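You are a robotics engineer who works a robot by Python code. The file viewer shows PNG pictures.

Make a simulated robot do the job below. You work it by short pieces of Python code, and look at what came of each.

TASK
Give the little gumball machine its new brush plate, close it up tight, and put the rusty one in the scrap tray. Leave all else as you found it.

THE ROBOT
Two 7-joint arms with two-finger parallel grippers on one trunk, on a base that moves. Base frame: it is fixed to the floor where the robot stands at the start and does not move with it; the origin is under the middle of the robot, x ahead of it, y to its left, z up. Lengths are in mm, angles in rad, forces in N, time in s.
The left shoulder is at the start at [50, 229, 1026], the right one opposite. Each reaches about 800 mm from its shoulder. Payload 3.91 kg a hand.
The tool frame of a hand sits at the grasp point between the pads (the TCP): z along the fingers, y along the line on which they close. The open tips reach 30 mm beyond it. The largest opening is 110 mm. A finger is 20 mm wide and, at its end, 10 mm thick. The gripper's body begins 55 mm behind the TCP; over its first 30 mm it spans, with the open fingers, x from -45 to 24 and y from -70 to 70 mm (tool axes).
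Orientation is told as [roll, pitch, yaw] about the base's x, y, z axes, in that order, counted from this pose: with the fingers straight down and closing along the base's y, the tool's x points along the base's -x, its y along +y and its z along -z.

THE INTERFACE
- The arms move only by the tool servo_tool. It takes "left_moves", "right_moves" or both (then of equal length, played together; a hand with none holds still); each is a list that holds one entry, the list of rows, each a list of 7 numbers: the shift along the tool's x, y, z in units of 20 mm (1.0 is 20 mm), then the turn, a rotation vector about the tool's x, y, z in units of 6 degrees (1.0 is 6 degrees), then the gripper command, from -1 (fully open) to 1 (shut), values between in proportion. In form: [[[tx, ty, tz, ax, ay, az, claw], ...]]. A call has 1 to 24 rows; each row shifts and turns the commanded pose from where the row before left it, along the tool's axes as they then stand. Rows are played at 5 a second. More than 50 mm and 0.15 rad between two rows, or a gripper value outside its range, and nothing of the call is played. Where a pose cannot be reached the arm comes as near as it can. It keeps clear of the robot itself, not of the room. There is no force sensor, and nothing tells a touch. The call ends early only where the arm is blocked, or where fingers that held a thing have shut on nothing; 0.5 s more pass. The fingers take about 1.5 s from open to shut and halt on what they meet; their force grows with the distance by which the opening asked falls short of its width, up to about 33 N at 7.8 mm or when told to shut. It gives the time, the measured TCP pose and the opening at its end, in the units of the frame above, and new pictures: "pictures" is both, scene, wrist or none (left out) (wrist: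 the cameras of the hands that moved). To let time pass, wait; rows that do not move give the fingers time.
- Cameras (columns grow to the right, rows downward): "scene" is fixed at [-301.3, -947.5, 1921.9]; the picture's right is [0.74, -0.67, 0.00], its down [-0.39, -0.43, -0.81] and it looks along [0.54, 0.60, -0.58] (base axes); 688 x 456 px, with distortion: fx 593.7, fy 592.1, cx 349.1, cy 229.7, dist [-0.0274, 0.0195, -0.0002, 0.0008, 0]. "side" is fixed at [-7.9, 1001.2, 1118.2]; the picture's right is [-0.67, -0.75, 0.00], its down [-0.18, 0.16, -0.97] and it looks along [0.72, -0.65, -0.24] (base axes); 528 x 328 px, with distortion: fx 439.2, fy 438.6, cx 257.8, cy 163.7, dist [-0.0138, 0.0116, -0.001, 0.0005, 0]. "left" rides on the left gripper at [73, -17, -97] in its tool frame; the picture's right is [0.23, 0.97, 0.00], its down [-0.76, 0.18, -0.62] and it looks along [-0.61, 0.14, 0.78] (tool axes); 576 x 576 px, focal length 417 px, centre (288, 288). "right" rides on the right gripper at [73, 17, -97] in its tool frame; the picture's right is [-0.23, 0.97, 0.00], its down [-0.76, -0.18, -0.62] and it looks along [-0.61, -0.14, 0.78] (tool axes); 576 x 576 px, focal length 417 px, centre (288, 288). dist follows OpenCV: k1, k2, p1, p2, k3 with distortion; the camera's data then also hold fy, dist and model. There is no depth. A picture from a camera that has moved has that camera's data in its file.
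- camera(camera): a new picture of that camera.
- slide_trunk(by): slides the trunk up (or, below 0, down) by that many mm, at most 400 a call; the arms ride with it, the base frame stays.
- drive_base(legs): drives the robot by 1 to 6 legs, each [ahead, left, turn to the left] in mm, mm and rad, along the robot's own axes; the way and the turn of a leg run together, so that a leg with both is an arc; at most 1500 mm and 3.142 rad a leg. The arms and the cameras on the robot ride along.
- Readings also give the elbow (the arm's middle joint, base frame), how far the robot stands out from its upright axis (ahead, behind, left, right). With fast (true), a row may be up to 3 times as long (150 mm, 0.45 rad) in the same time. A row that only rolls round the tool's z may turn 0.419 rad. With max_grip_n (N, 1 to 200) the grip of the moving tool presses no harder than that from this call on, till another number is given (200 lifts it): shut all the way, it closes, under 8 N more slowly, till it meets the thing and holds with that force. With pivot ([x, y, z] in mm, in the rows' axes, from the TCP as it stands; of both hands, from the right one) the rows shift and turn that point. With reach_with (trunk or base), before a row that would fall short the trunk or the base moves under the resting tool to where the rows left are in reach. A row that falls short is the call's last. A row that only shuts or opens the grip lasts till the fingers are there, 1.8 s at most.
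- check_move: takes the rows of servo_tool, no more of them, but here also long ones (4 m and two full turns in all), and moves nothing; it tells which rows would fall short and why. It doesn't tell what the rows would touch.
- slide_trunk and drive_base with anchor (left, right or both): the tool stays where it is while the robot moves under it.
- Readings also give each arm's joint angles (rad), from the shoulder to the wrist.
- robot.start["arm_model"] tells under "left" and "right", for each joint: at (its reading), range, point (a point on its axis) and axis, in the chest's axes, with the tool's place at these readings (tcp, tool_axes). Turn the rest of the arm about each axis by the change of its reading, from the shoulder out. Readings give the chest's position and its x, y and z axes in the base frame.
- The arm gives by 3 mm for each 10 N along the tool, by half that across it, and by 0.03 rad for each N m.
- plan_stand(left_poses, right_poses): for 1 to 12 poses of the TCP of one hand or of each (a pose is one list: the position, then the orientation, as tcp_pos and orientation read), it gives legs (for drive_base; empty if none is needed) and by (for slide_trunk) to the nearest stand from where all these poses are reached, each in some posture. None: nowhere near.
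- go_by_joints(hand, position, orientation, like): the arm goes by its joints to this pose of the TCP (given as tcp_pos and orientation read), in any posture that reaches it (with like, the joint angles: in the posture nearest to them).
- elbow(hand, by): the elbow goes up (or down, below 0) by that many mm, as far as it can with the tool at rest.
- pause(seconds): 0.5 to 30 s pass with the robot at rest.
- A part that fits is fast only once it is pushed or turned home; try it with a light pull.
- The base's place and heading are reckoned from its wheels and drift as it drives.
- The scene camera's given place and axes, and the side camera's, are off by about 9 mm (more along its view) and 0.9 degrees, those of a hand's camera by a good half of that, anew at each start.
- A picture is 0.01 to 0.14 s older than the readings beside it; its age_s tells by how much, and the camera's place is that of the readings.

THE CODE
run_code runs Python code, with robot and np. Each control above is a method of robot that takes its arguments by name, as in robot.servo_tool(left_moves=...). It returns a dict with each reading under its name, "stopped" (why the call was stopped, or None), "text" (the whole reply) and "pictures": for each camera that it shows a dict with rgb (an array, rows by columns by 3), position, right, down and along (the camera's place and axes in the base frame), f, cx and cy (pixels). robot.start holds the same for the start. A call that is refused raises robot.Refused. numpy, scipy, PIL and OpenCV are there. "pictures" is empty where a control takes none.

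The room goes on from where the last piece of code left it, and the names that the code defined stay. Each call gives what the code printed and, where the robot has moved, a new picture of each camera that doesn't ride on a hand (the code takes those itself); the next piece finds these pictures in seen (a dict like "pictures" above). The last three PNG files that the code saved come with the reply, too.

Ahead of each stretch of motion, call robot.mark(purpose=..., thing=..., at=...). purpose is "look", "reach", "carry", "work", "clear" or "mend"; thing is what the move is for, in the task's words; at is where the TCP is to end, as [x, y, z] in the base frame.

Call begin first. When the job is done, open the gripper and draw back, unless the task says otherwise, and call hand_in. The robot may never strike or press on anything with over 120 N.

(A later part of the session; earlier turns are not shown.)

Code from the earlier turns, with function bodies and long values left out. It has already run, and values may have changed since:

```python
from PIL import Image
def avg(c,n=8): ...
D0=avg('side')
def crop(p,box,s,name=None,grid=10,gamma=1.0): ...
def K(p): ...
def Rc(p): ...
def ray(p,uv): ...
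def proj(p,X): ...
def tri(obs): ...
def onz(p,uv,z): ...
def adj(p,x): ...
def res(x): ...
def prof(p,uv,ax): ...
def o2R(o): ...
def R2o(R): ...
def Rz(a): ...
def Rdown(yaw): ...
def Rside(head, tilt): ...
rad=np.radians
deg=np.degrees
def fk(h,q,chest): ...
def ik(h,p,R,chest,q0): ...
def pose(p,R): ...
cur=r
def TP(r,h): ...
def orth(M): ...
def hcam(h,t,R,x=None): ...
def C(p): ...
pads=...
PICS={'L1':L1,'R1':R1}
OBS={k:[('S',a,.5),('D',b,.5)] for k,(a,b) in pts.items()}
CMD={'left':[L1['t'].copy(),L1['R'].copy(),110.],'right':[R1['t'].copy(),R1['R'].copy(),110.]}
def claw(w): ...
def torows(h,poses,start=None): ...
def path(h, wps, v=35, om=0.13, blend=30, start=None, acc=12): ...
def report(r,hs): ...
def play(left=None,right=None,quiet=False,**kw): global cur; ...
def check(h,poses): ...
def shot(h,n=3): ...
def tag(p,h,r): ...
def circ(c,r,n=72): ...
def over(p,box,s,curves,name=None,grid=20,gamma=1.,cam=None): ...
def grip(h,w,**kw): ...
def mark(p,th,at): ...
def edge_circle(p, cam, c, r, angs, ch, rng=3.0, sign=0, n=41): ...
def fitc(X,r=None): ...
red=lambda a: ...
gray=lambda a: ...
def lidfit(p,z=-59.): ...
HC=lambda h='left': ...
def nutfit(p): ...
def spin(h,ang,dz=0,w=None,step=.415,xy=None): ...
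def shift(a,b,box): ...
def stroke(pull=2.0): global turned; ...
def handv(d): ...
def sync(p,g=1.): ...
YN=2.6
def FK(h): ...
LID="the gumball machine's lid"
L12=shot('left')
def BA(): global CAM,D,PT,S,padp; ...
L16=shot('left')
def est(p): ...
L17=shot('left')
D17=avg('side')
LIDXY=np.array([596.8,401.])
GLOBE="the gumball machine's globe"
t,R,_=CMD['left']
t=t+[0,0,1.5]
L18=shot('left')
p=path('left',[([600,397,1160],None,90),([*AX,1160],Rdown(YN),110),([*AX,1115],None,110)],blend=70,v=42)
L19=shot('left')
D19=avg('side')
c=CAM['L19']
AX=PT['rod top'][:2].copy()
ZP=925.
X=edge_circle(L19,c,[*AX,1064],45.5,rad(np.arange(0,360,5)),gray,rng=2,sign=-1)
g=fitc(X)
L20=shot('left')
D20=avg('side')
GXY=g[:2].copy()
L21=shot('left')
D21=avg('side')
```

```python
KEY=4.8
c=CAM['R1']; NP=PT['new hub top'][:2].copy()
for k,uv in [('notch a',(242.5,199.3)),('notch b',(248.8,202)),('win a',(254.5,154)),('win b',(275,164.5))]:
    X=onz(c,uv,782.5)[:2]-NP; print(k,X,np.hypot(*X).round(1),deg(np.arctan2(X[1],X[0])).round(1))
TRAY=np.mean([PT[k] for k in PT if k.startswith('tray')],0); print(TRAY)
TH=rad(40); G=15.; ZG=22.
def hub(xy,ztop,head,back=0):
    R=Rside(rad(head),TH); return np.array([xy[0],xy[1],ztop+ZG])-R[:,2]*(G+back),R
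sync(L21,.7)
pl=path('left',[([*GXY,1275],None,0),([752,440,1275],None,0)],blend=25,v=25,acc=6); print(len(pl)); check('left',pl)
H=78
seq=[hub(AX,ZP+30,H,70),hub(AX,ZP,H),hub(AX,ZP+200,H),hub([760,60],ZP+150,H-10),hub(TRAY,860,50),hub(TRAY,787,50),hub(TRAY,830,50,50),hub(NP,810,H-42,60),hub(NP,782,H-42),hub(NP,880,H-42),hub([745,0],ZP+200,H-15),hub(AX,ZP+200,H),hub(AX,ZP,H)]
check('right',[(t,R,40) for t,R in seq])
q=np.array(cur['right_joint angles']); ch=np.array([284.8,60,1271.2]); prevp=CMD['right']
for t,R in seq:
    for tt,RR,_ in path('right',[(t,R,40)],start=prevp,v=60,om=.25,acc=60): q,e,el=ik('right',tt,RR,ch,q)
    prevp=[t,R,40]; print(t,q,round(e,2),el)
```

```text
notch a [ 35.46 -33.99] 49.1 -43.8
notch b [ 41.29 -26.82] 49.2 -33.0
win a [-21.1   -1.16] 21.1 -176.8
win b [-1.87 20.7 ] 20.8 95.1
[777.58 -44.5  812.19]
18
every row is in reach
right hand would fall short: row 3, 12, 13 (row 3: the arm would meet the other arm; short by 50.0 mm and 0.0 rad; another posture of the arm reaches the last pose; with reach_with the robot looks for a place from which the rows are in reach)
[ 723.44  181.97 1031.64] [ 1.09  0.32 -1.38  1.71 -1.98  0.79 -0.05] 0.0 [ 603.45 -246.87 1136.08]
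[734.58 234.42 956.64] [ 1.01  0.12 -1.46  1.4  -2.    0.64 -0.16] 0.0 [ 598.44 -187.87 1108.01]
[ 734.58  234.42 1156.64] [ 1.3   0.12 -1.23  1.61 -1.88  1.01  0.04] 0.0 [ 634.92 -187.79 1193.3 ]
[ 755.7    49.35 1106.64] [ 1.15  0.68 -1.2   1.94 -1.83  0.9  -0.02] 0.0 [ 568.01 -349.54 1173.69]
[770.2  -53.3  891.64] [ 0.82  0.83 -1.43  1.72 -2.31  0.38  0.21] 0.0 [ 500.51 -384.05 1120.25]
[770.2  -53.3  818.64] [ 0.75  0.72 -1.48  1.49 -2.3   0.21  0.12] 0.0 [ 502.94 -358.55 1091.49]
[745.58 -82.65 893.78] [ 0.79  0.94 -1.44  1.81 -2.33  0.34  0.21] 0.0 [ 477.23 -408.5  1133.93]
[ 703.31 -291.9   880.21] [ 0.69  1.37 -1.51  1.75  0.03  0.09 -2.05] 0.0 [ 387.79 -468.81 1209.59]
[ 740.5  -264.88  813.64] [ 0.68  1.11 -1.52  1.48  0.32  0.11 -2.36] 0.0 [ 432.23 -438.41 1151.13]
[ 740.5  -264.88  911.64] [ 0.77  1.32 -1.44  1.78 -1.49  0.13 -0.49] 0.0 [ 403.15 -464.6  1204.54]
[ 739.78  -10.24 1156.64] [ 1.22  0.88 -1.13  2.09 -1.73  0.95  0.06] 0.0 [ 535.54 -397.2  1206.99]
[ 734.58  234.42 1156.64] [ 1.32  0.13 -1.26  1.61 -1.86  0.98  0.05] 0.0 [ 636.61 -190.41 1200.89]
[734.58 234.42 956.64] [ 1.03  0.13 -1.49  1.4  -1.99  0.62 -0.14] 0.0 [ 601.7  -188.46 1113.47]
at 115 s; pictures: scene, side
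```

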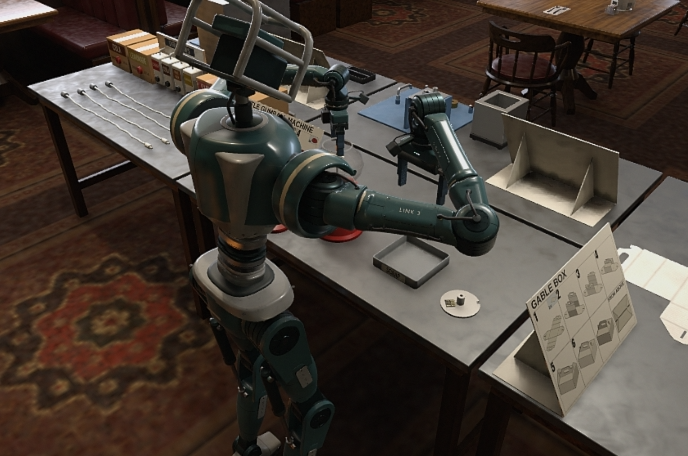

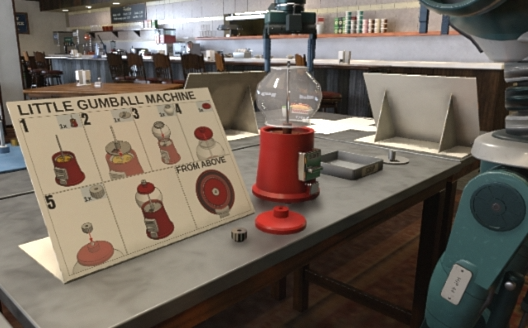

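```python
H=88
seq=[hub(AX,ZP+30,H,70),hub(AX,ZP,H),hub(AX,ZP+200,H),hub([760,60],ZP+150,H-8),hub(TRAY,860,68),hub(TRAY,787,68),hub(TRAY,830,68,50),hub(NP,810,H-44,60),hub(NP,782,H-44),hub(NP,880,H-44),hub([745,0],ZP+200,H-15),hub(AX,ZP+200,H),hub(AX,ZP,H)]
q=np.array(cur['right_joint angles']); prevp=CMD['right']; worst=0
for t,R in seq:
    for tt,RR,_ in path('right',[(t,R,40)],start=prevp,v=60,om=.25,acc=60): q,e,el=ik('right',tt,RR,ch,q)
    prevp=[t,R,40]; print(t,q,round(e,2),el); worst=max(worst,e)
assert worst<1
t1,R1_=hub(AX,ZP+8,H,55)
pr=path('right',[(hub(AX,ZP+20,H,170)[0],R1_,50),(t1,R1_,44)],blend=60,acc=8)
print(len(pr)); check('right',pr)
pr=[tuple(CMD['right'])]*(24-len(pr))+pr if len(pr)<24 else pr
for i in range(len(pr)):
    a=pl[min(i,len(pl)-1)][0]; print(i,a,pr[i][0])
```

```text
[ 734.7   180.59 1031.64] [ 1.12  0.29 -1.36  1.57 -1.67  0.82 -0.44] 0.0 [ 608.49 -239.86 1142.49]
[736.57 234.18 956.64] [ 1.03  0.1  -1.44  1.29 -1.68  0.69 -0.57] 0.0 [ 602.24 -180.53 1113.6 ]
[ 736.57  234.18 1156.64] [ 1.31  0.11 -1.22  1.5  -1.65  1.01 -0.26] 0.0 [ 636.46 -185.16 1198.88]
[ 758.     48.68 1106.64] [ 1.17  0.66 -1.19  1.82 -1.54  0.94 -0.4 ] 0.0 [ 573.4  -344.45 1177.49]
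[773.28 -55.16 891.64] [ 0.86  0.8  -1.39  1.56 -1.4   0.49 -0.87] 0.0 [ 511.13 -377.83 1123.59]
[773.28 -55.16 818.64] [ 0.79  0.68 -1.45  1.32 -1.13  0.42 -1.23] 0.0 [ 515.32 -349.61 1094.33]
[758.93 -90.67 893.78] [ 0.84  0.9  -1.39  1.6  -1.29  0.49 -0.99] 0.0 [ 491.3  -400.63 1135.75]
[ 708.47 -298.04  880.21] [ 0.71  1.35 -1.48  1.64 -0.32  0.28 -1.79] 0.0 [ 393.18 -467.03 1205.94]
[ 741.53 -266.11  813.64] [ 0.69  1.1  -1.5   1.4  -0.19  0.27 -1.95] 0.0 [ 436.43 -435.95 1149.13]
[ 741.53 -266.11  911.64] [ 0.78  1.31 -1.42  1.7  -0.87  0.27 -1.19] 0.0 [ 407.08 -463.16 1202.36]
[ 741.64  -10.99 1156.64] [ 1.23  0.87 -1.13  1.99 -1.5   0.97 -0.26] 0.0 [ 538.81 -394.36 1207.28]
[ 736.57  234.18 1156.64] [ 1.33  0.12 -1.25  1.5  -1.63  0.99 -0.26] 0.0 [ 637.59 -187.05 1204.22]
[736.57 234.18 956.64] [ 1.04  0.1  -1.46  1.29 -1.66  0.68 -0.57] 0.0 [ 604.3  -181.02 1117.19]
21
every row is in reach
0 [ 736.53  244.57 1115.99] [ 613.5  -195.01 1205.01]
1 [ 736.56  244.65 1127.66] [ 613.5  -195.01 1205.01]
2 [ 736.6   244.77 1145.17] [ 613.5  -195.01 1205.01]
3 [ 736.66  244.92 1168.51] [ 615.44 -190.12 1203.07]
4 [ 736.71  245.08 1192.82] [ 619.31 -180.34 1199.17]
5 [ 736.77  245.24 1217.13] [ 625.13 -165.68 1193.33]
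6 [ 736.83  245.4  1241.44] [ 632.88 -146.12 1185.54]
7 [ 737.07  248.02 1263.27] [ 641.35 -124.74 1177.03]
8 [ 738.15  261.61 1274.01] [ 649.83 -103.35 1168.51]
9 [ 739.96  284.87 1275.  ] [ 658.31  -81.96 1159.99]
10 [ 741.84  309.11 1275.  ] [ 666.78  -60.58 1151.47]
11 [ 743.72  333.35 1275.  ] [ 675.26  -39.19 1142.96]
12 [ 745.6   357.59 1275.  ] [ 683.74  -17.8  1134.44]
13 [ 747.48  381.83 1275.  ] [ 692.21    3.58 1125.92]
14 [ 749.29  405.1  1275.  ] [ 700.69   24.97 1117.4 ]
15 [ 750.65  422.55 1275.  ] [ 709.17   46.36 1108.88]
16 [ 751.55  434.18 1275.  ] [ 717.64   67.74 1100.36]
17 [ 752.  440. 1275.] [ 724.91   89.63 1089.41]
18 [ 752.  440. 1275.] [ 730.01  112.41 1074.04]
19 [ 752.  440. 1275.] [ 732.93  136.09 1054.27]
20 [ 752.  440. 1275.] [ 733.93  158.43 1032.83]
21 [ 752.  440. 1275.] [ 734.51  175.25 1016.41]
22 [ 752.  440. 1275.] [ 734.91  186.46 1005.47]
23 [ 752.  440. 1275.] [ 735.1   192.07 1000.  ]
at 115 s; pictures: scene, side
```

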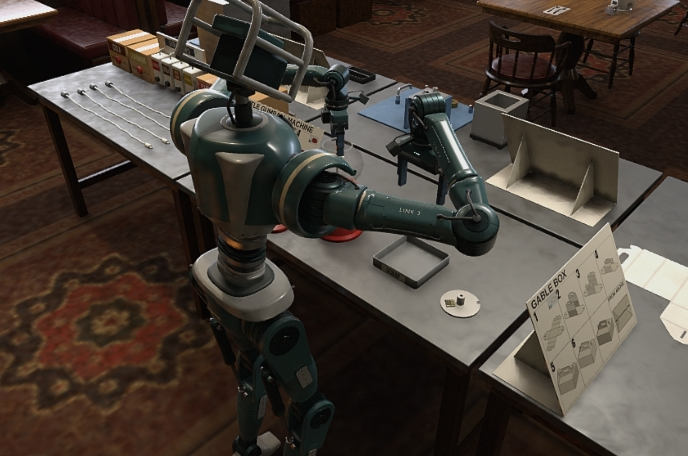

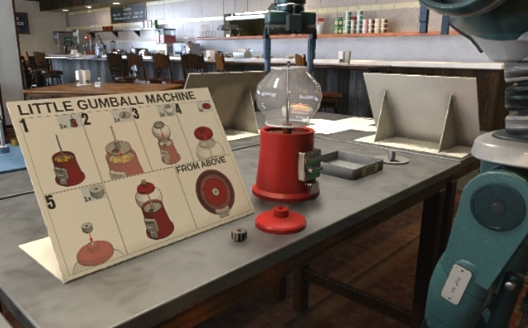

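```python
OLD='the rusty brush plate'
mark('carry',GLOBE+' (held aside), the other hand nearing the rusty brush plate',[752,440,1275])
play(left=pl,right=pr)
R2=shot('right'); L22=shot('left'); D22=avg('side'); print(R2['t_cam'],FK('right')); sync(R2,.7)
over(R2,(100,0,480,380),3,[circ([*AX,956],11,24),circ([*AX,925],55),circ([*AX,939],65),circ([*AX,925],11,24)],'a.png')
crop(D22,(200,0,400,210),5,'b.png',grid=20)
Image.fromarray(np.hstack([crop(p,(90,0,490,380),1.5,grid=20) for p in (L21,L22)])).save('c.png')
```

```text
left at [ 753.2  440.  1274. ] err [ 1.2  0.  -1. ] rot [-0.03  0.06  0.01] w 90.9 q [ 2.07  1.02 -1.67  1.44 -1.35  1.93 -0.1 ] t 120.1 chest z 1272.8
right at [734.5 193.7 999.1] err [-0.6   1.63 -0.9 ] rot [-0.09  0.11  0.17] w 46.0 q [ 1.06  0.25 -1.38  1.5  -1.69  0.78 -0.5 ] t 120.1 chest z 1272.8
[734.15 194.06 999.03] [734.63 192.09 998.35]
at 120 s; pictures: scene, side, a.png, b.png, c.png
```

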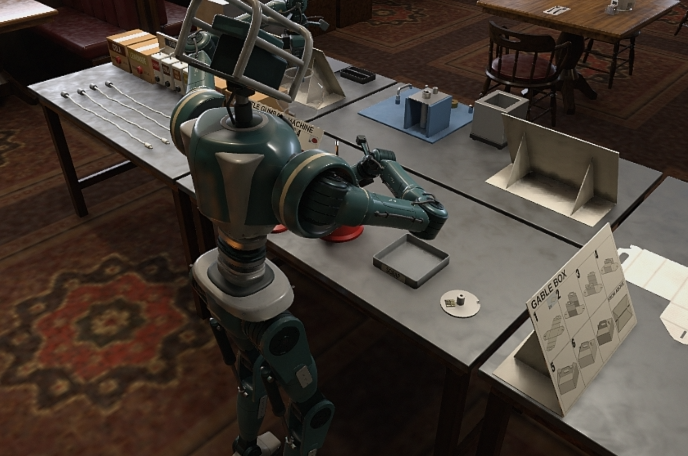

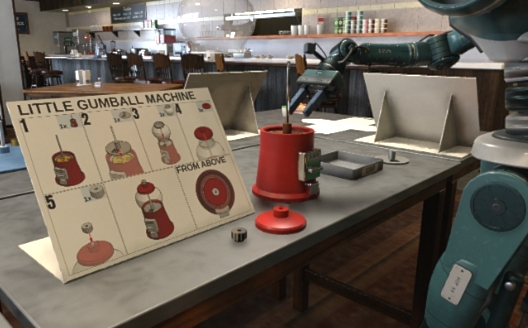

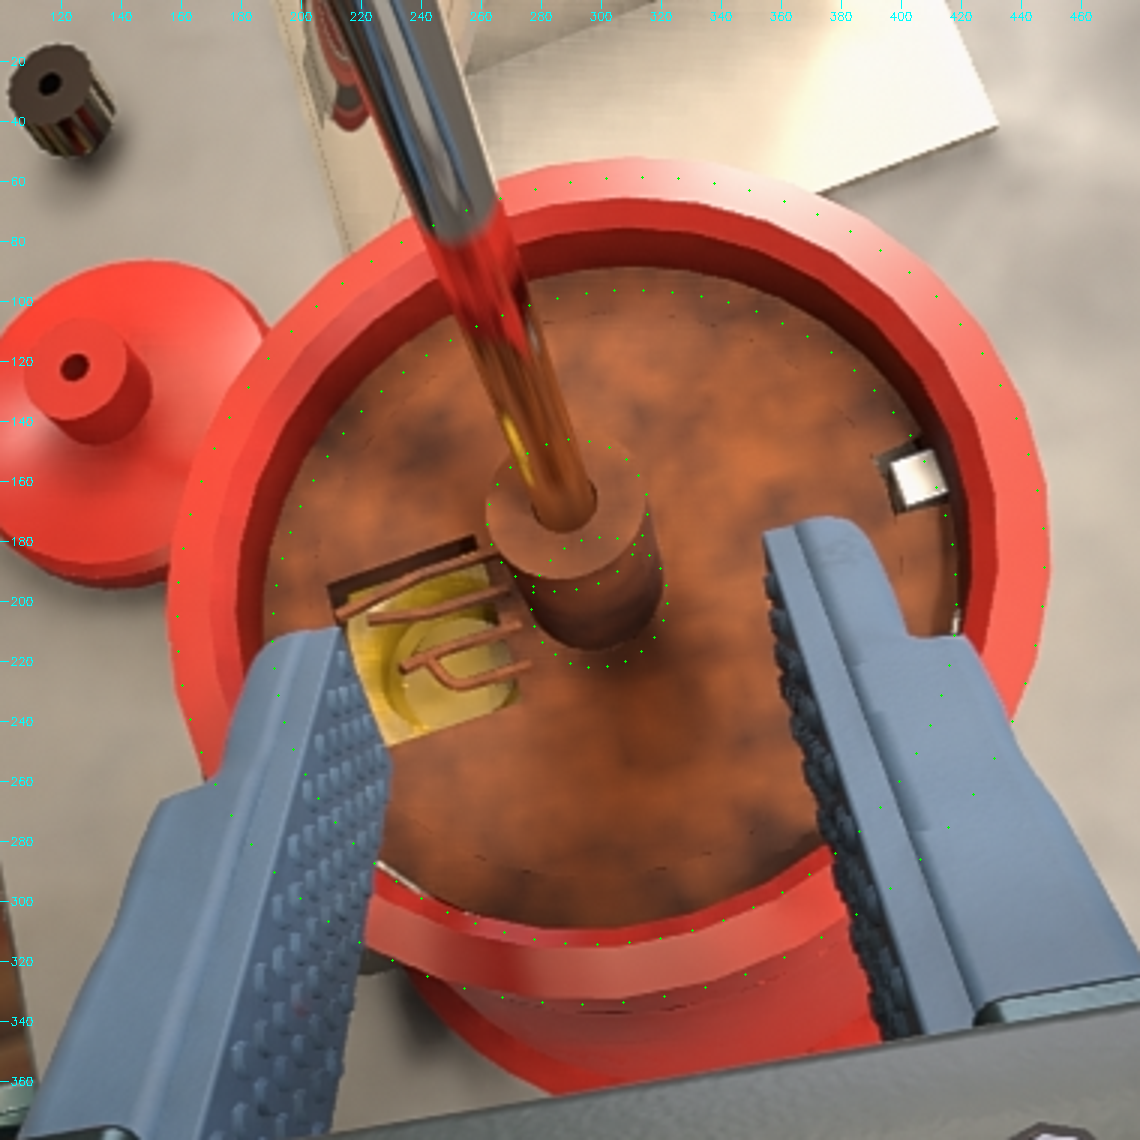

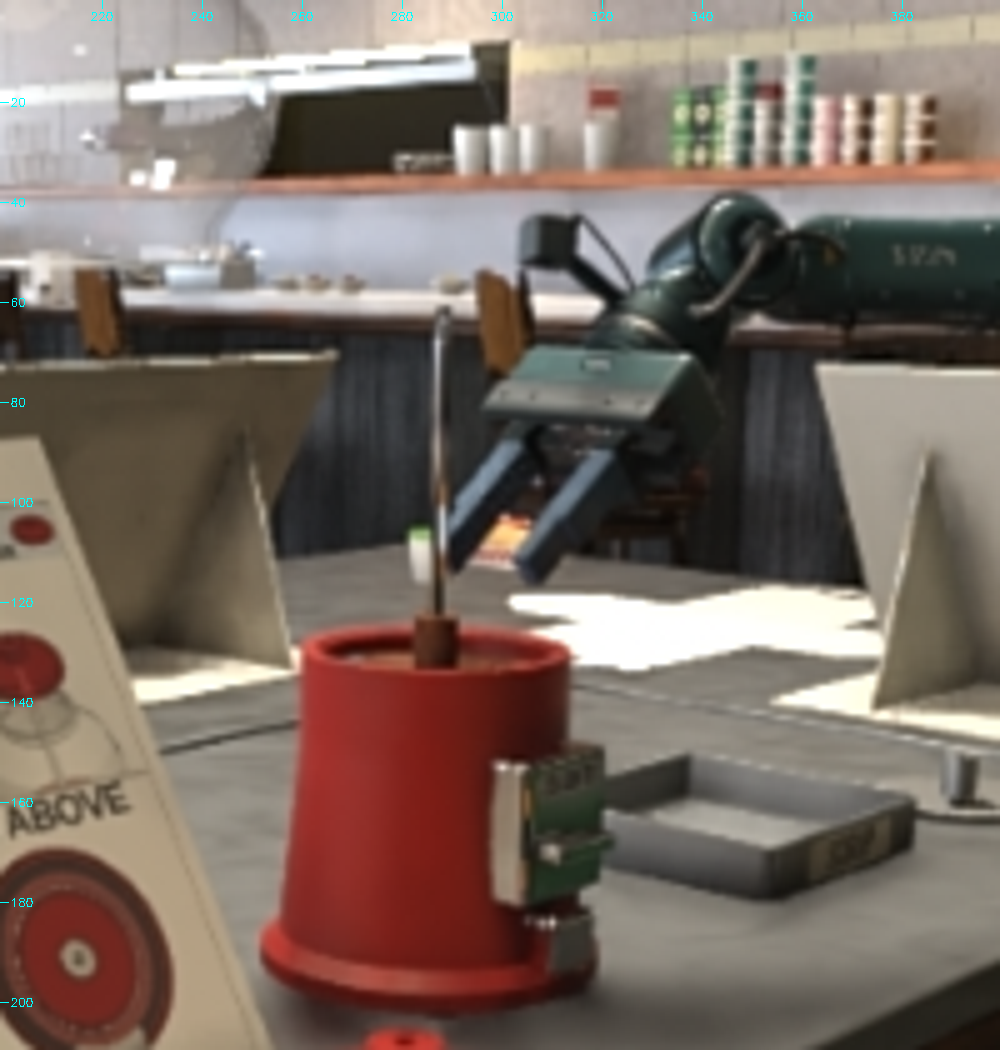

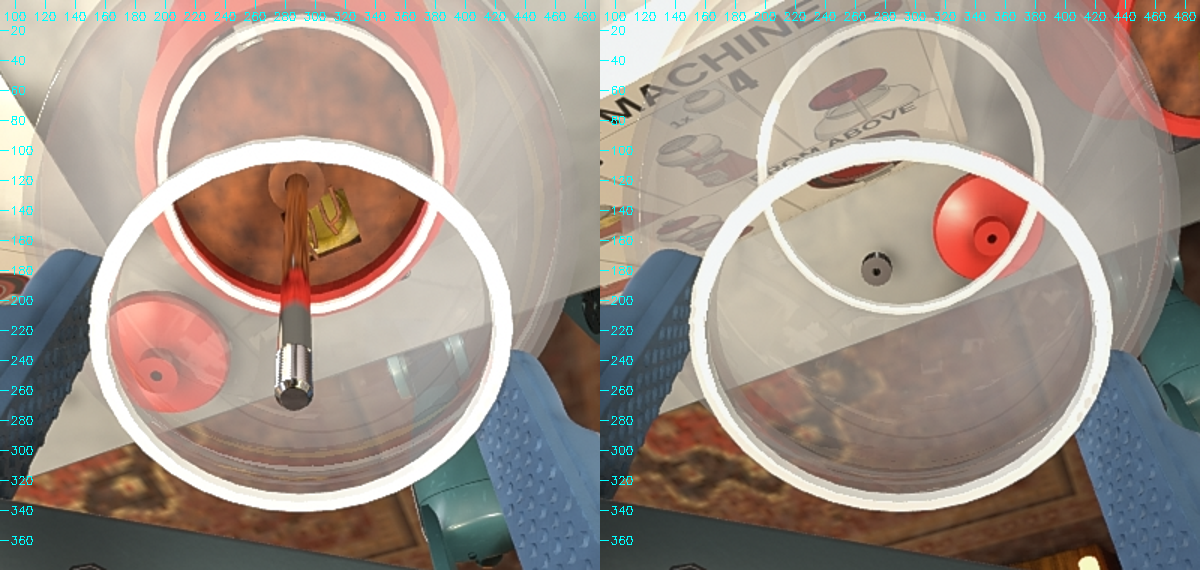

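```python
PICS.update(R2=R2,L22=L22,L12=L12,L17=L17)
OBS['old hub top'].append(('R2',(288.1,167.6),.6))
OBS['nut table']=[('R2',(116,27.5),.6),('D',(238.7,229.9),.3),('L22',(273.8,180.7),.7),('L12',(285.6,201.2),.5),('L17',(31.3,300.8),.8)]
OBS['lid table']=[('R2',(124.3,122),.6),('D',(280.5,208),.3),('L22',(351,158.7),.7),('L17',(290,243),.8)]
pads['right']+=[(-23,1,(212.5,208.5)),(-23,-1,(230.5,254)),(23,1,(354,177))]
s=BA(); c=CAM['R2']; print(c['t'],CMD['right'][0]); AX=PT['rod top'][:2].copy()
for z in (922,925,928):
    print(z,fitc(edge_circle(R2,c,[*AX,z],56.5,rad(np.r_[np.arange(15,80,4),np.arange(115,165,4),np.arange(-20,-4,4)]),gray,rng=3,sign=-1)))
over(R2,(150,40,460,340),4,[circ(PT['old hub top'],11,24),circ([*AX,926],56.5),circ([*AX,939],66),circ([*AX,926],11,24)],'a.png',cam=c)
crop(R2,(375,130,435,190),14,'b.png',gamma=.7)
```

```text
rms 0.5903809216155574 max 2.382897737573525 30 pad [  9.46  29.78  22.84  24.81 -62.42]
left [-2.54 -0.35 -0.49] [ 0.43  0.63 -0.6 ]
right [-4.56 -2.71  2.54] [-0.59 -0.22 -0.07]
nut top [ 737.02  245.72 1110.5 ] [0.26 0.25 0.59]
old hub top [736.88 245.77 957.29] [0.29 0.31 0.87]
new hub top [ 750.1  -258.15  814.63] [1.33 1.1  1.73]
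tray nearleft top [690.67  29.   812.5 ] [0.89 0.89 1.2 ]
tray nearright top [ 703.79 -132.3   811.2 ] [1.26 1.13 1.58]
tray farright [ 864.87 -118.58  813.2 ] [1.25 0.99 1.49]
plate centre [ 750.17 -258.34  782.77] [1.78 1.74 0.91]
tray farleft [851.36  43.24 813.93] [1.62 1.21 2.64]
nut in hand [592.87 516.57 820.99] [0.76 0.58 0.87]
rod top [ 736.93  245.75 1103.46] [0.28 0.27 0.67]
nut table [591.92 514.97 798.22] [0.56 0.55 0.84]
lid table [596.46 401.29 813.63] [0.58 0.46 0.83]
[734.22 193.25 998.86] [734.56 193.34 999.34]
922 [736.5  247.58  57.56   0.62]
925 [736.51 248.21  56.03   0.06]
928 [736.71 246.98  55.04   0.07]
at 120 s; pictures: a.png, b.png
```

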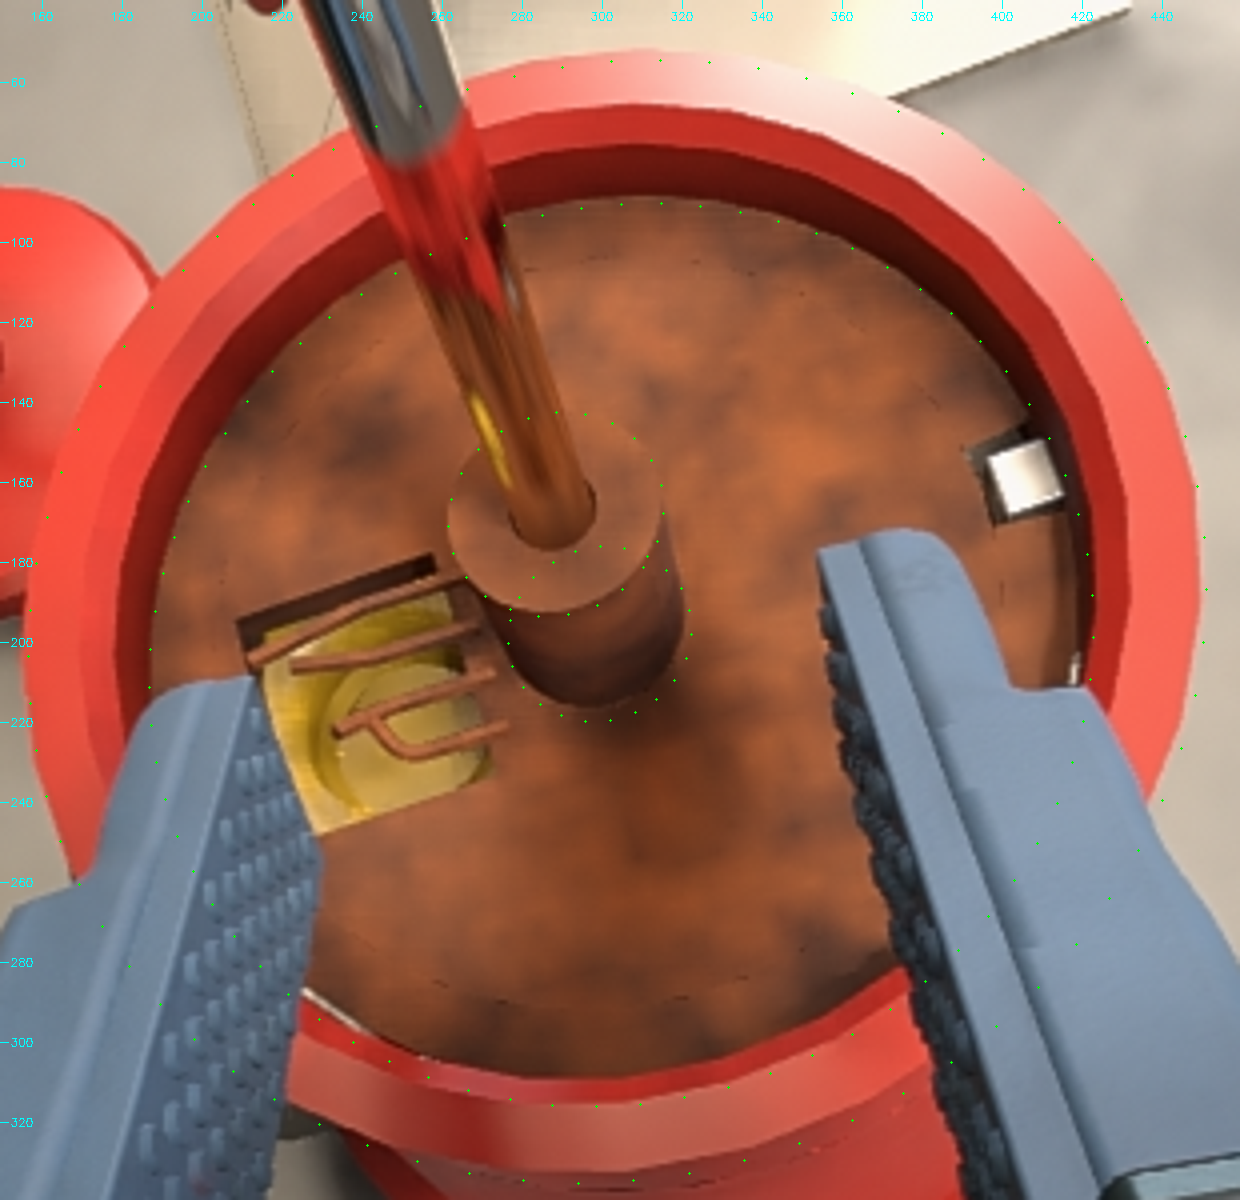

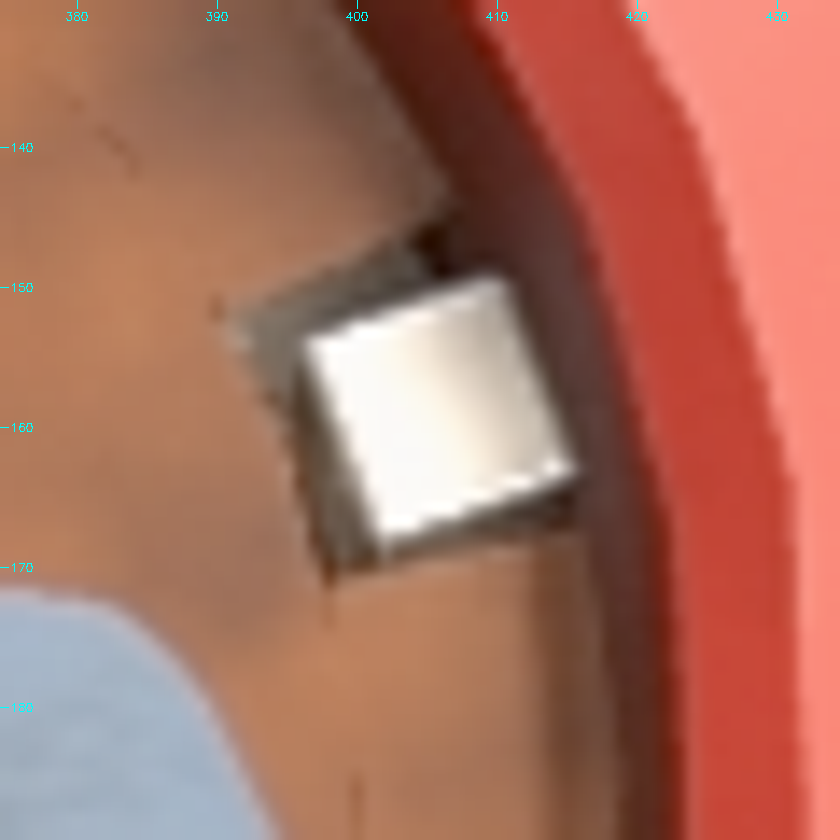

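```python
ZP=928.; CMD['right'][0]=CAM['R2']['t'].copy()
t,R=hub(AX,ZP,H); mark('reach',OLD,t)
play(right=path('right',[(hub(AX,ZP+6,H,10)[0],R,40),(t,R,38)],v=18,acc=6,blend=6))
R3=shot('right'); D23=avg('side'); print(R3['t_cam'],FK('right')); R3['t']=est(R3)
over(R3,(100,60,480,400),3.2,[circ([*AX,958],10.5,24),circ([*AX,928],55),circ([*AX,928],10.5,24),circ([*AX,1000],4,12)],'a.png')
crop(D23,(250,45,350,150),9,'b.png')
```

```text
right at [738.  233.3 960.2] err [ 1.47 -0.97  0.56] rot [-0.2   0.16 -0.36] w 37.1 q [ 1.02  0.1  -1.41  1.3  -1.7   0.72 -0.57] t 121.8 chest z 1272.8
[738.55 234.21 959.63] [739.15 232.42 959.49]
at 122 s; pictures: scene, side, a.png, b.png
```

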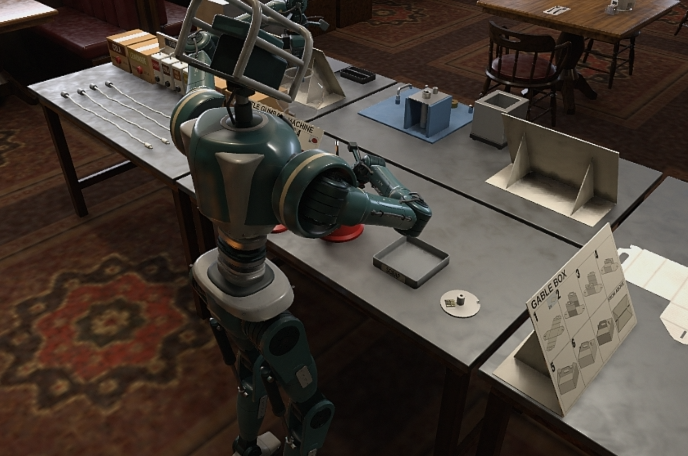

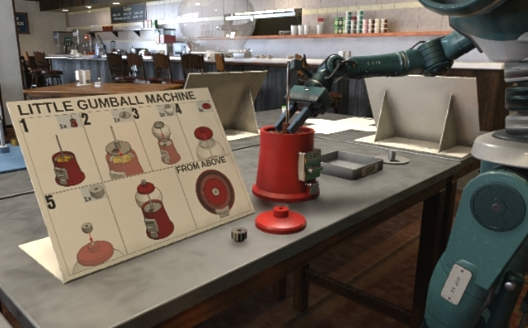

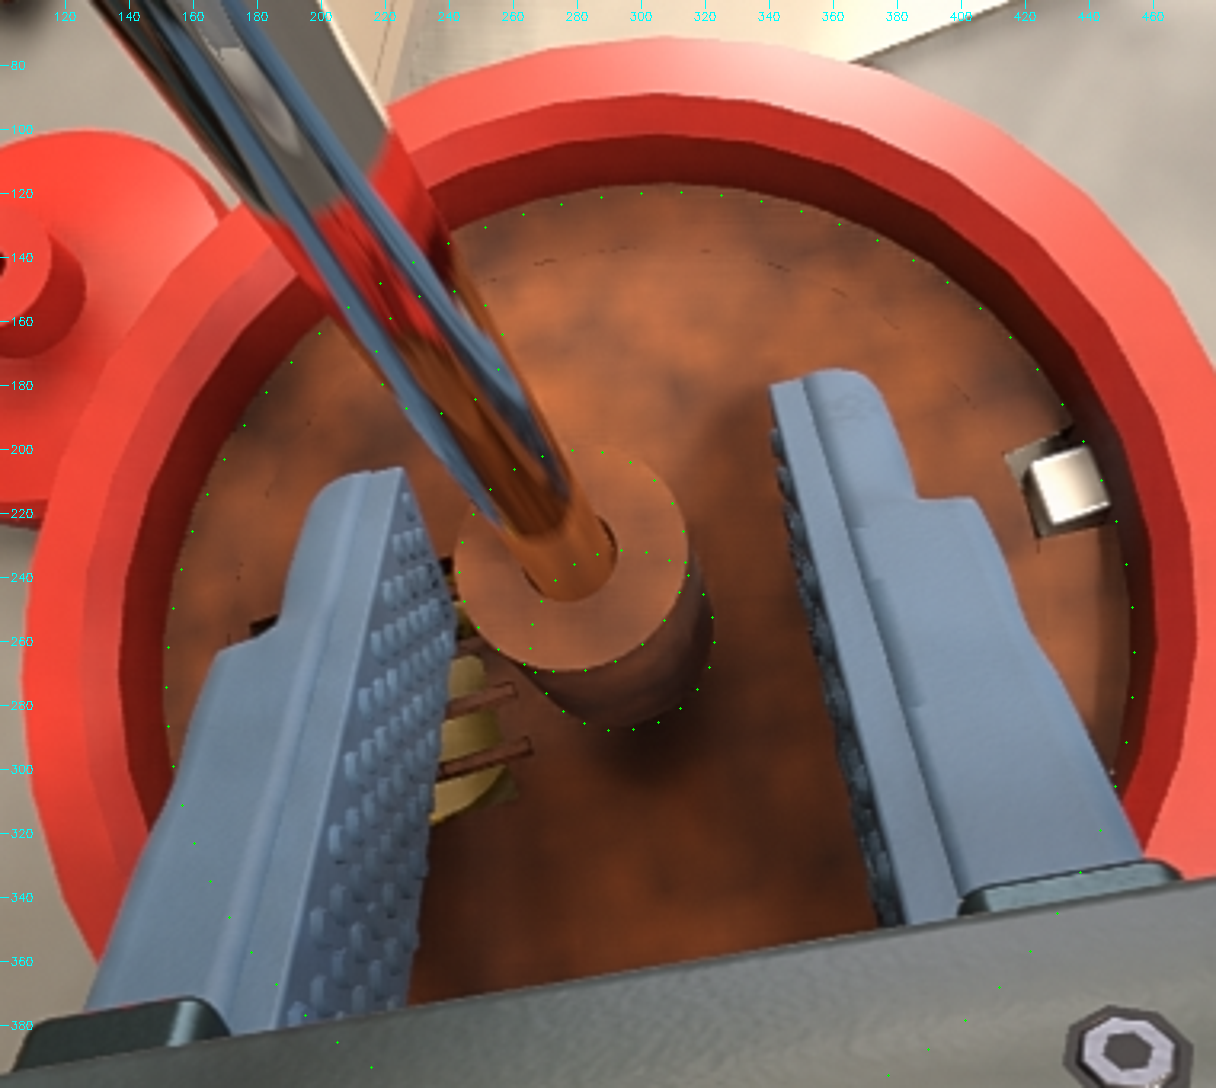

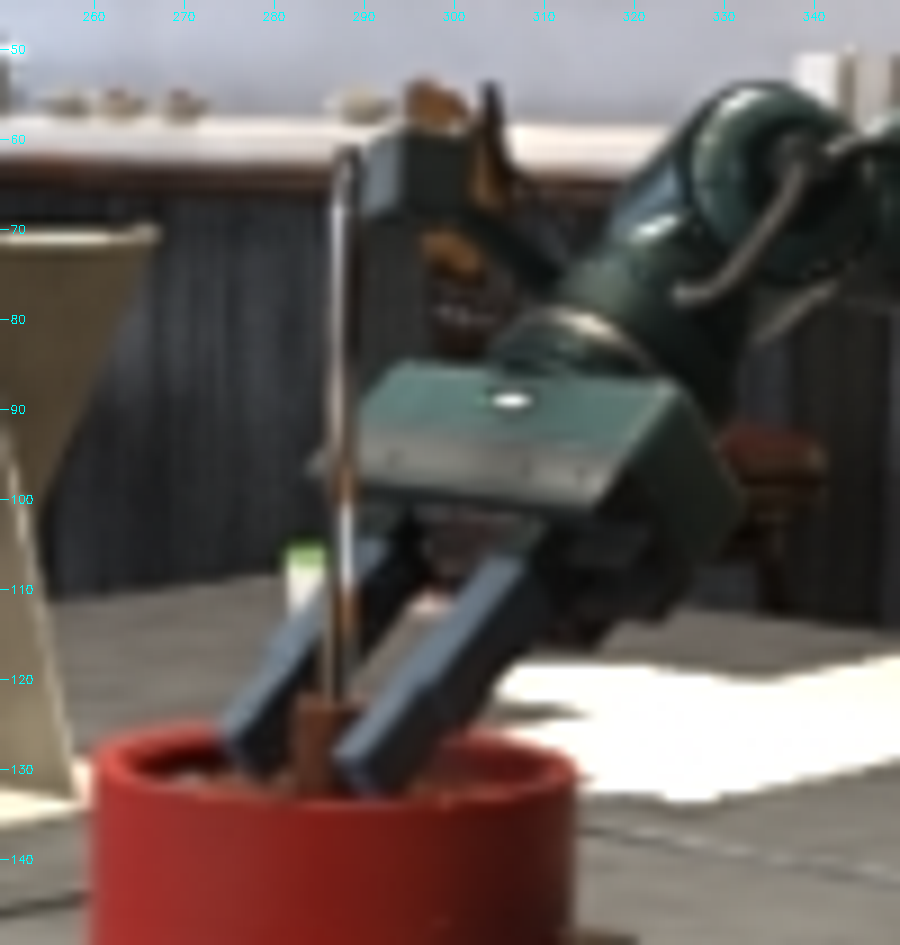

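```python
sync(R3,1.)
t,R=hub(AX,ZP,H)
play(right=[(t,R,32),(t,R,0)]); R4=shot('right'); print(R4['t_cam'],FK('right'))
mark('carry',OLD,hub(TRAY,786,68)[0])
sync(R4,.5)
play(right=path('right',[(t+[0,0,170],R,0)],v=14,acc=3))
R5=shot('right',6); D25=avg('side',12); S25=avg('scene',12); print(R5['t_cam'],FK('right'))
print('machine shift px',shift(D0,D25,(248,140,275,200)),shift(D0,D25,(294,146,325,198)))
Image.fromarray(np.hstack([crop(p,(0,0,576,400),1.35,grid=20) for p in (R4,R5)])).save('a.png')
Image.fromarray(np.hstack([crop(D25,(250,20,340,140),8),crop(S25,(300,90,390,210),8)])).save('b.png')
```

```text
right at [735.6 234.9 959.1] err [-0.93  0.63 -0.54] rot [ 0.19 -0.12  0.25] w 21.1 q [ 1.01  0.1  -1.41  1.3  -1.7   0.72 -0.58] t 122.5 chest z 1272.8
[735.47 233.86 959.15] [737.24 233.01 959.61]
right at [ 736.   231.8 1128.3] err [-0.53 -2.47 -1.34] rot [ 0.13 -0.15  0.32] w 21.0 q [ 1.29  0.13 -1.28  1.51 -1.65  0.94 -0.29] t 126.1 chest z 1272.8
[ 736.06  233.44 1129.63] [ 736.23  232.6  1129.15]
machine shift px (array([-0.05, -0.01], dtype=float32), 0.9975) (array([ 0.04, -0.04], dtype=float32), 0.9873)
at 126 s; pictures: scene, side, a.png, b.png
```

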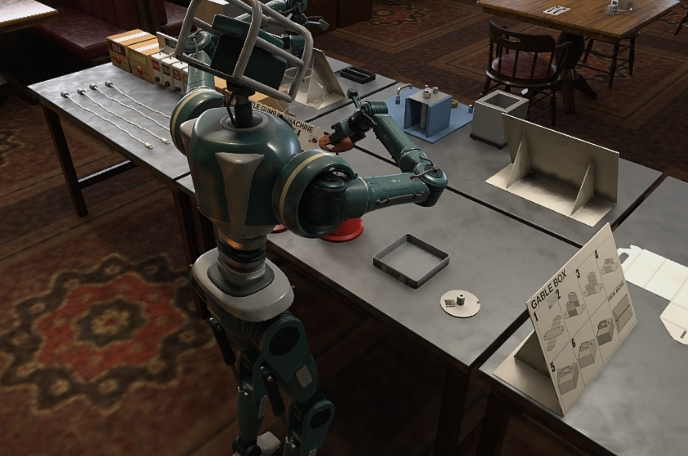

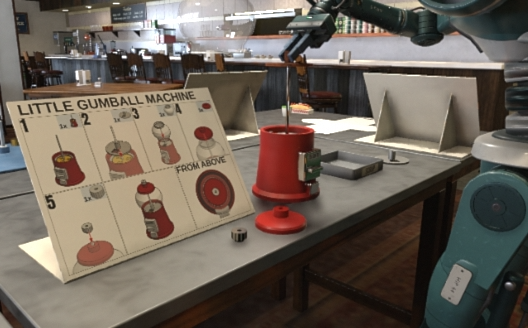

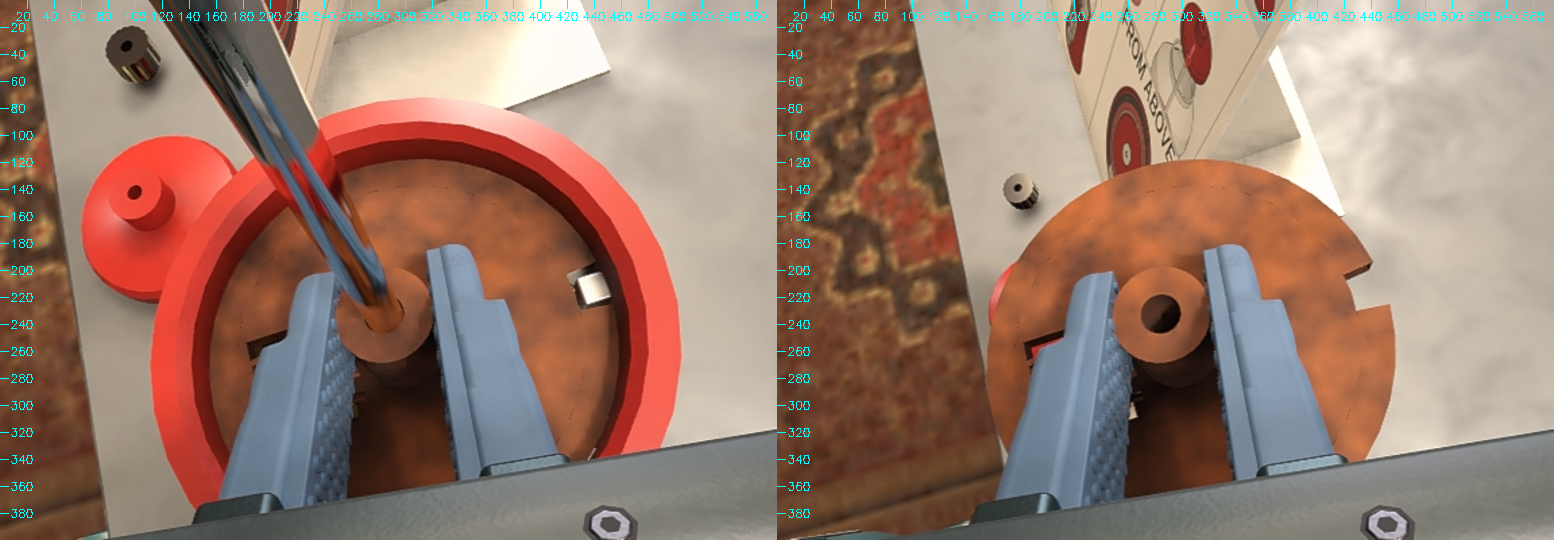

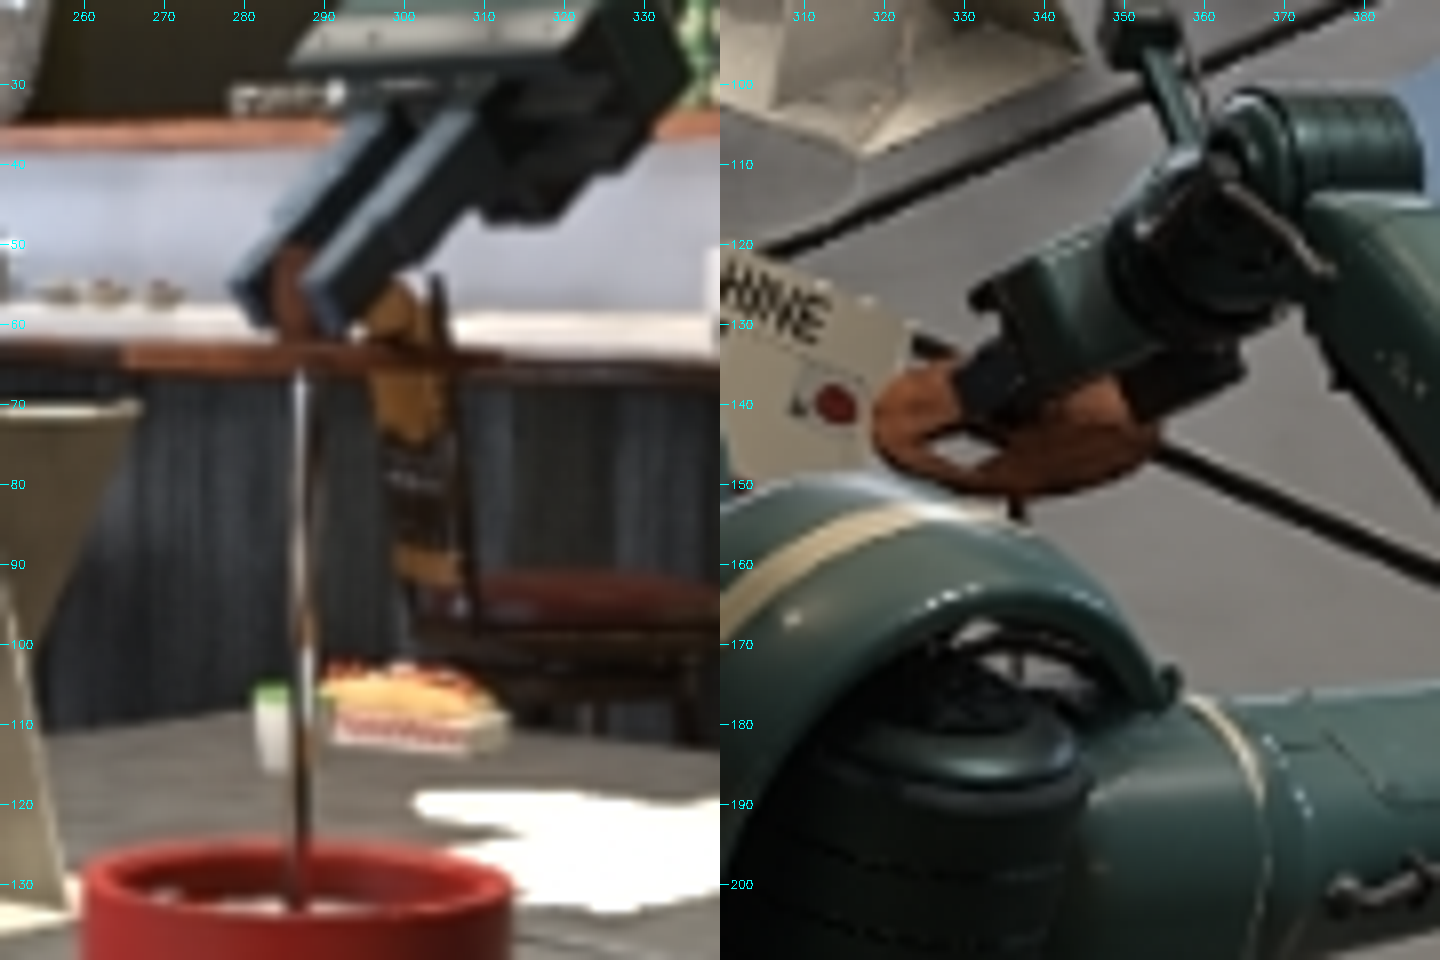

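```python
sync(R5,.7)
W=lambda tr,w:(tr[0],tr[1],w)
t=CMD['right'][0]
p=path('right',[(t+[0,0,32],None,0),W(hub([752,100],1122,H-5),0),W(hub(TRAY,930,68),0),W(hub(TRAY,797,68),0)],blend=60,acc=6,v=36)
print([tuple(x[0].round()) for x in p[:5]])
p+=[W(hub(TRAY,z,68),0) for z in (792,789,787)]
check('right',p); play(right=p)
R6=shot('right'); D26=avg('side'); S26=avg('scene'); print(R6['t_cam'],FK('right'))
crop(R6,(0,0,576,400),2,'a.png',grid=20)
Image.fromarray(np.hstack([crop(D26,(300,90,410,200),7),crop(S26,(360,190,470,300),7)])).save('b.png')
```

```text
[(np.float64(736.0), np.float64(233.0), np.float64(1135.0)), (np.float64(736.0), np.float64(233.0), np.float64(1146.0)), (np.float64(737.0), np.float64(228.0), np.float64(1158.0)), (np.float64(739.0), np.float64(208.0), np.float64(1160.0)), (np.float64(742.0), np.float64(179.0), np.float64(1158.0))]
every row is in reach
right at [772.3 -52.9 819.9] err [-0.98  2.26  1.26] rot [ 0.07 -0.19 -0.07] w 21.0 q [ 0.62  0.65 -1.17  1.32 -1.39  0.54 -1.14] t 131.1 chest z 1273.7
[770.91 -53.41 819.79] [772.61 -55.63 817.33]
at 131 s; pictures: scene, side, a.png, b.png
```

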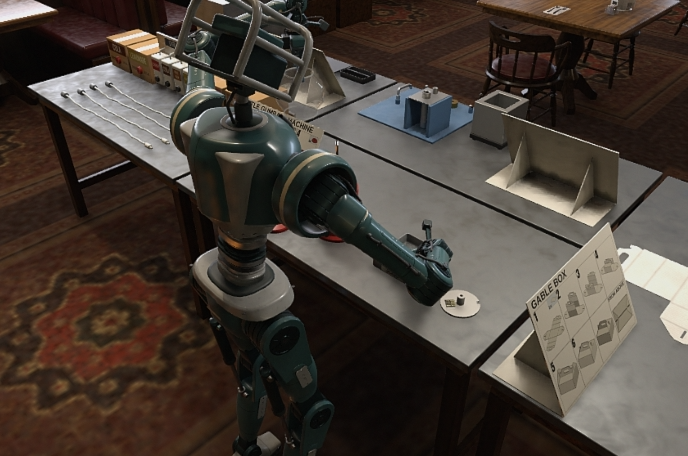

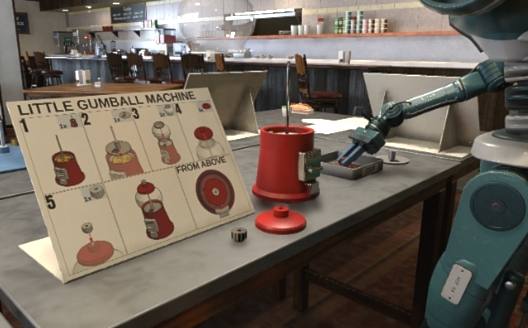

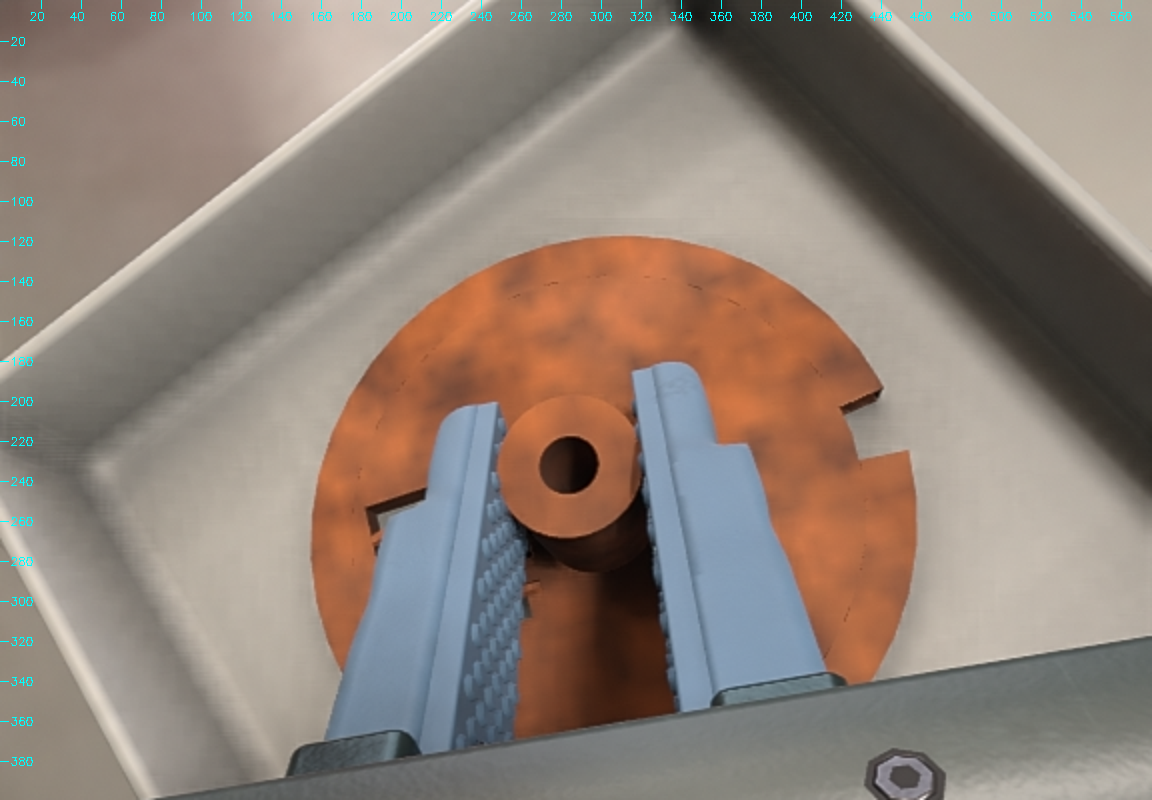

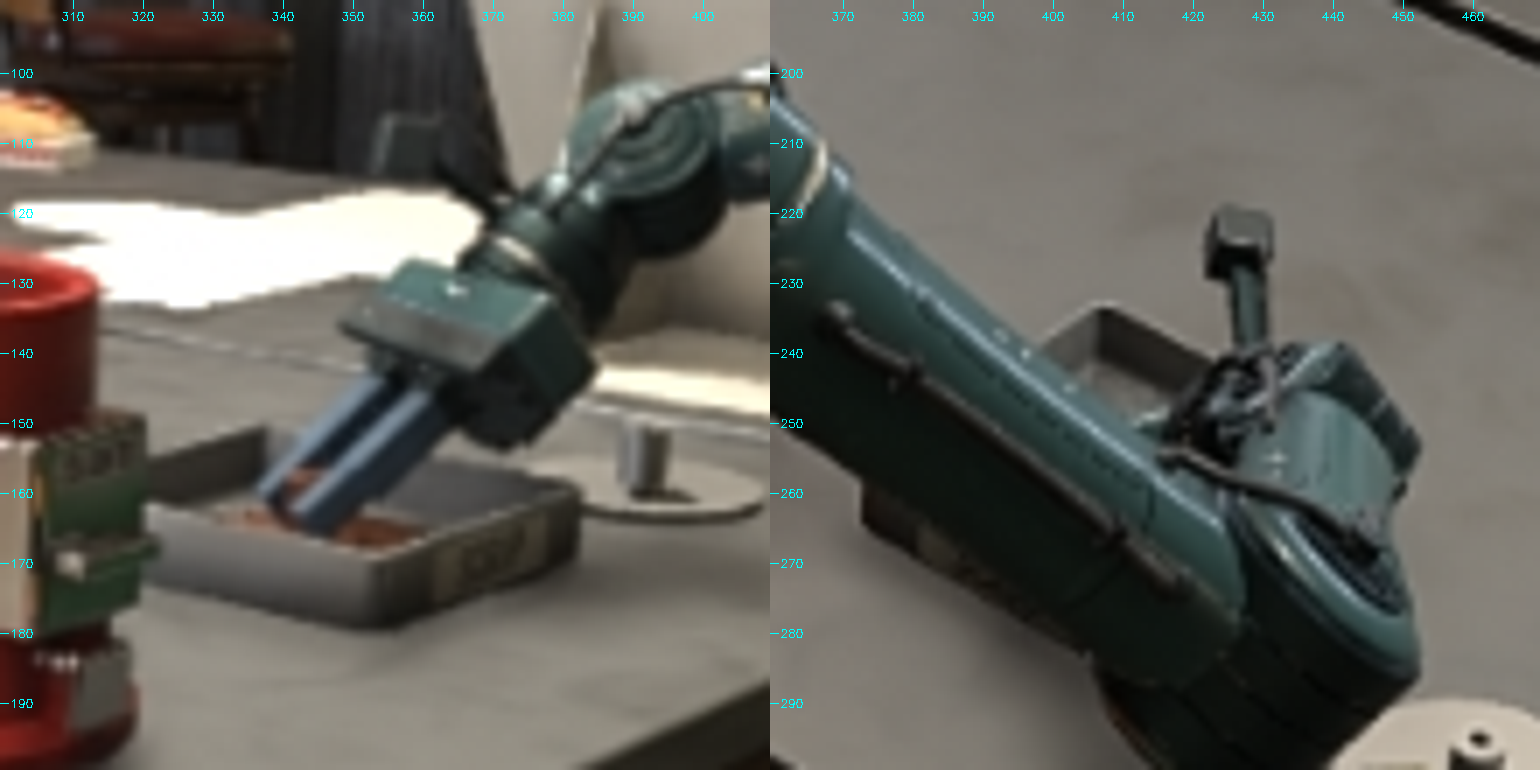

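```python
NEW='the new brush plate'; NP=PT['new hub top'][:2].copy()
sync(R6,.7); t,R,_=CMD['right']; t=t-[0,0,1.5]
mark('clear',OLD,t+[0,0,60])
play(right=[(t,R,0),(t,R,40)],quiet=True)
HP=H-44
mark('reach',NEW,hub(NP,784,HP)[0])
p=path('right',[(t+[-4,-12,72],None,42),W(hub(NP,805,HP,80),42),W(hub(NP,790,HP,42),42)],blend=40,acc=9,v=36)
check('right',p); play(right=p)
R7=shot('right'); D27=avg('side'); print(R7['t_cam'],FK('right')); sync(R7,.8)
over(R7,(130,50,470,350),3.6,[circ([*NP,814],10.5,24),circ([*NP,784],55),circ([*NP,784],10.5,24)],'a.png')
```

```text
every row is in reach
right at [ 719.3 -287.9  848.8] err [0.61 0.58 0.16] rot [0.07 0.2  0.2 ] w 42.9 q [ 0.23  1.18 -0.87  1.53 -0.86  0.38 -1.42] t 135.0 chest z 1272.7
[ 719.24 -289.48  848.26] [ 719.23 -289.06  847.18]
at 135 s; pictures: scene, side, a.png
```

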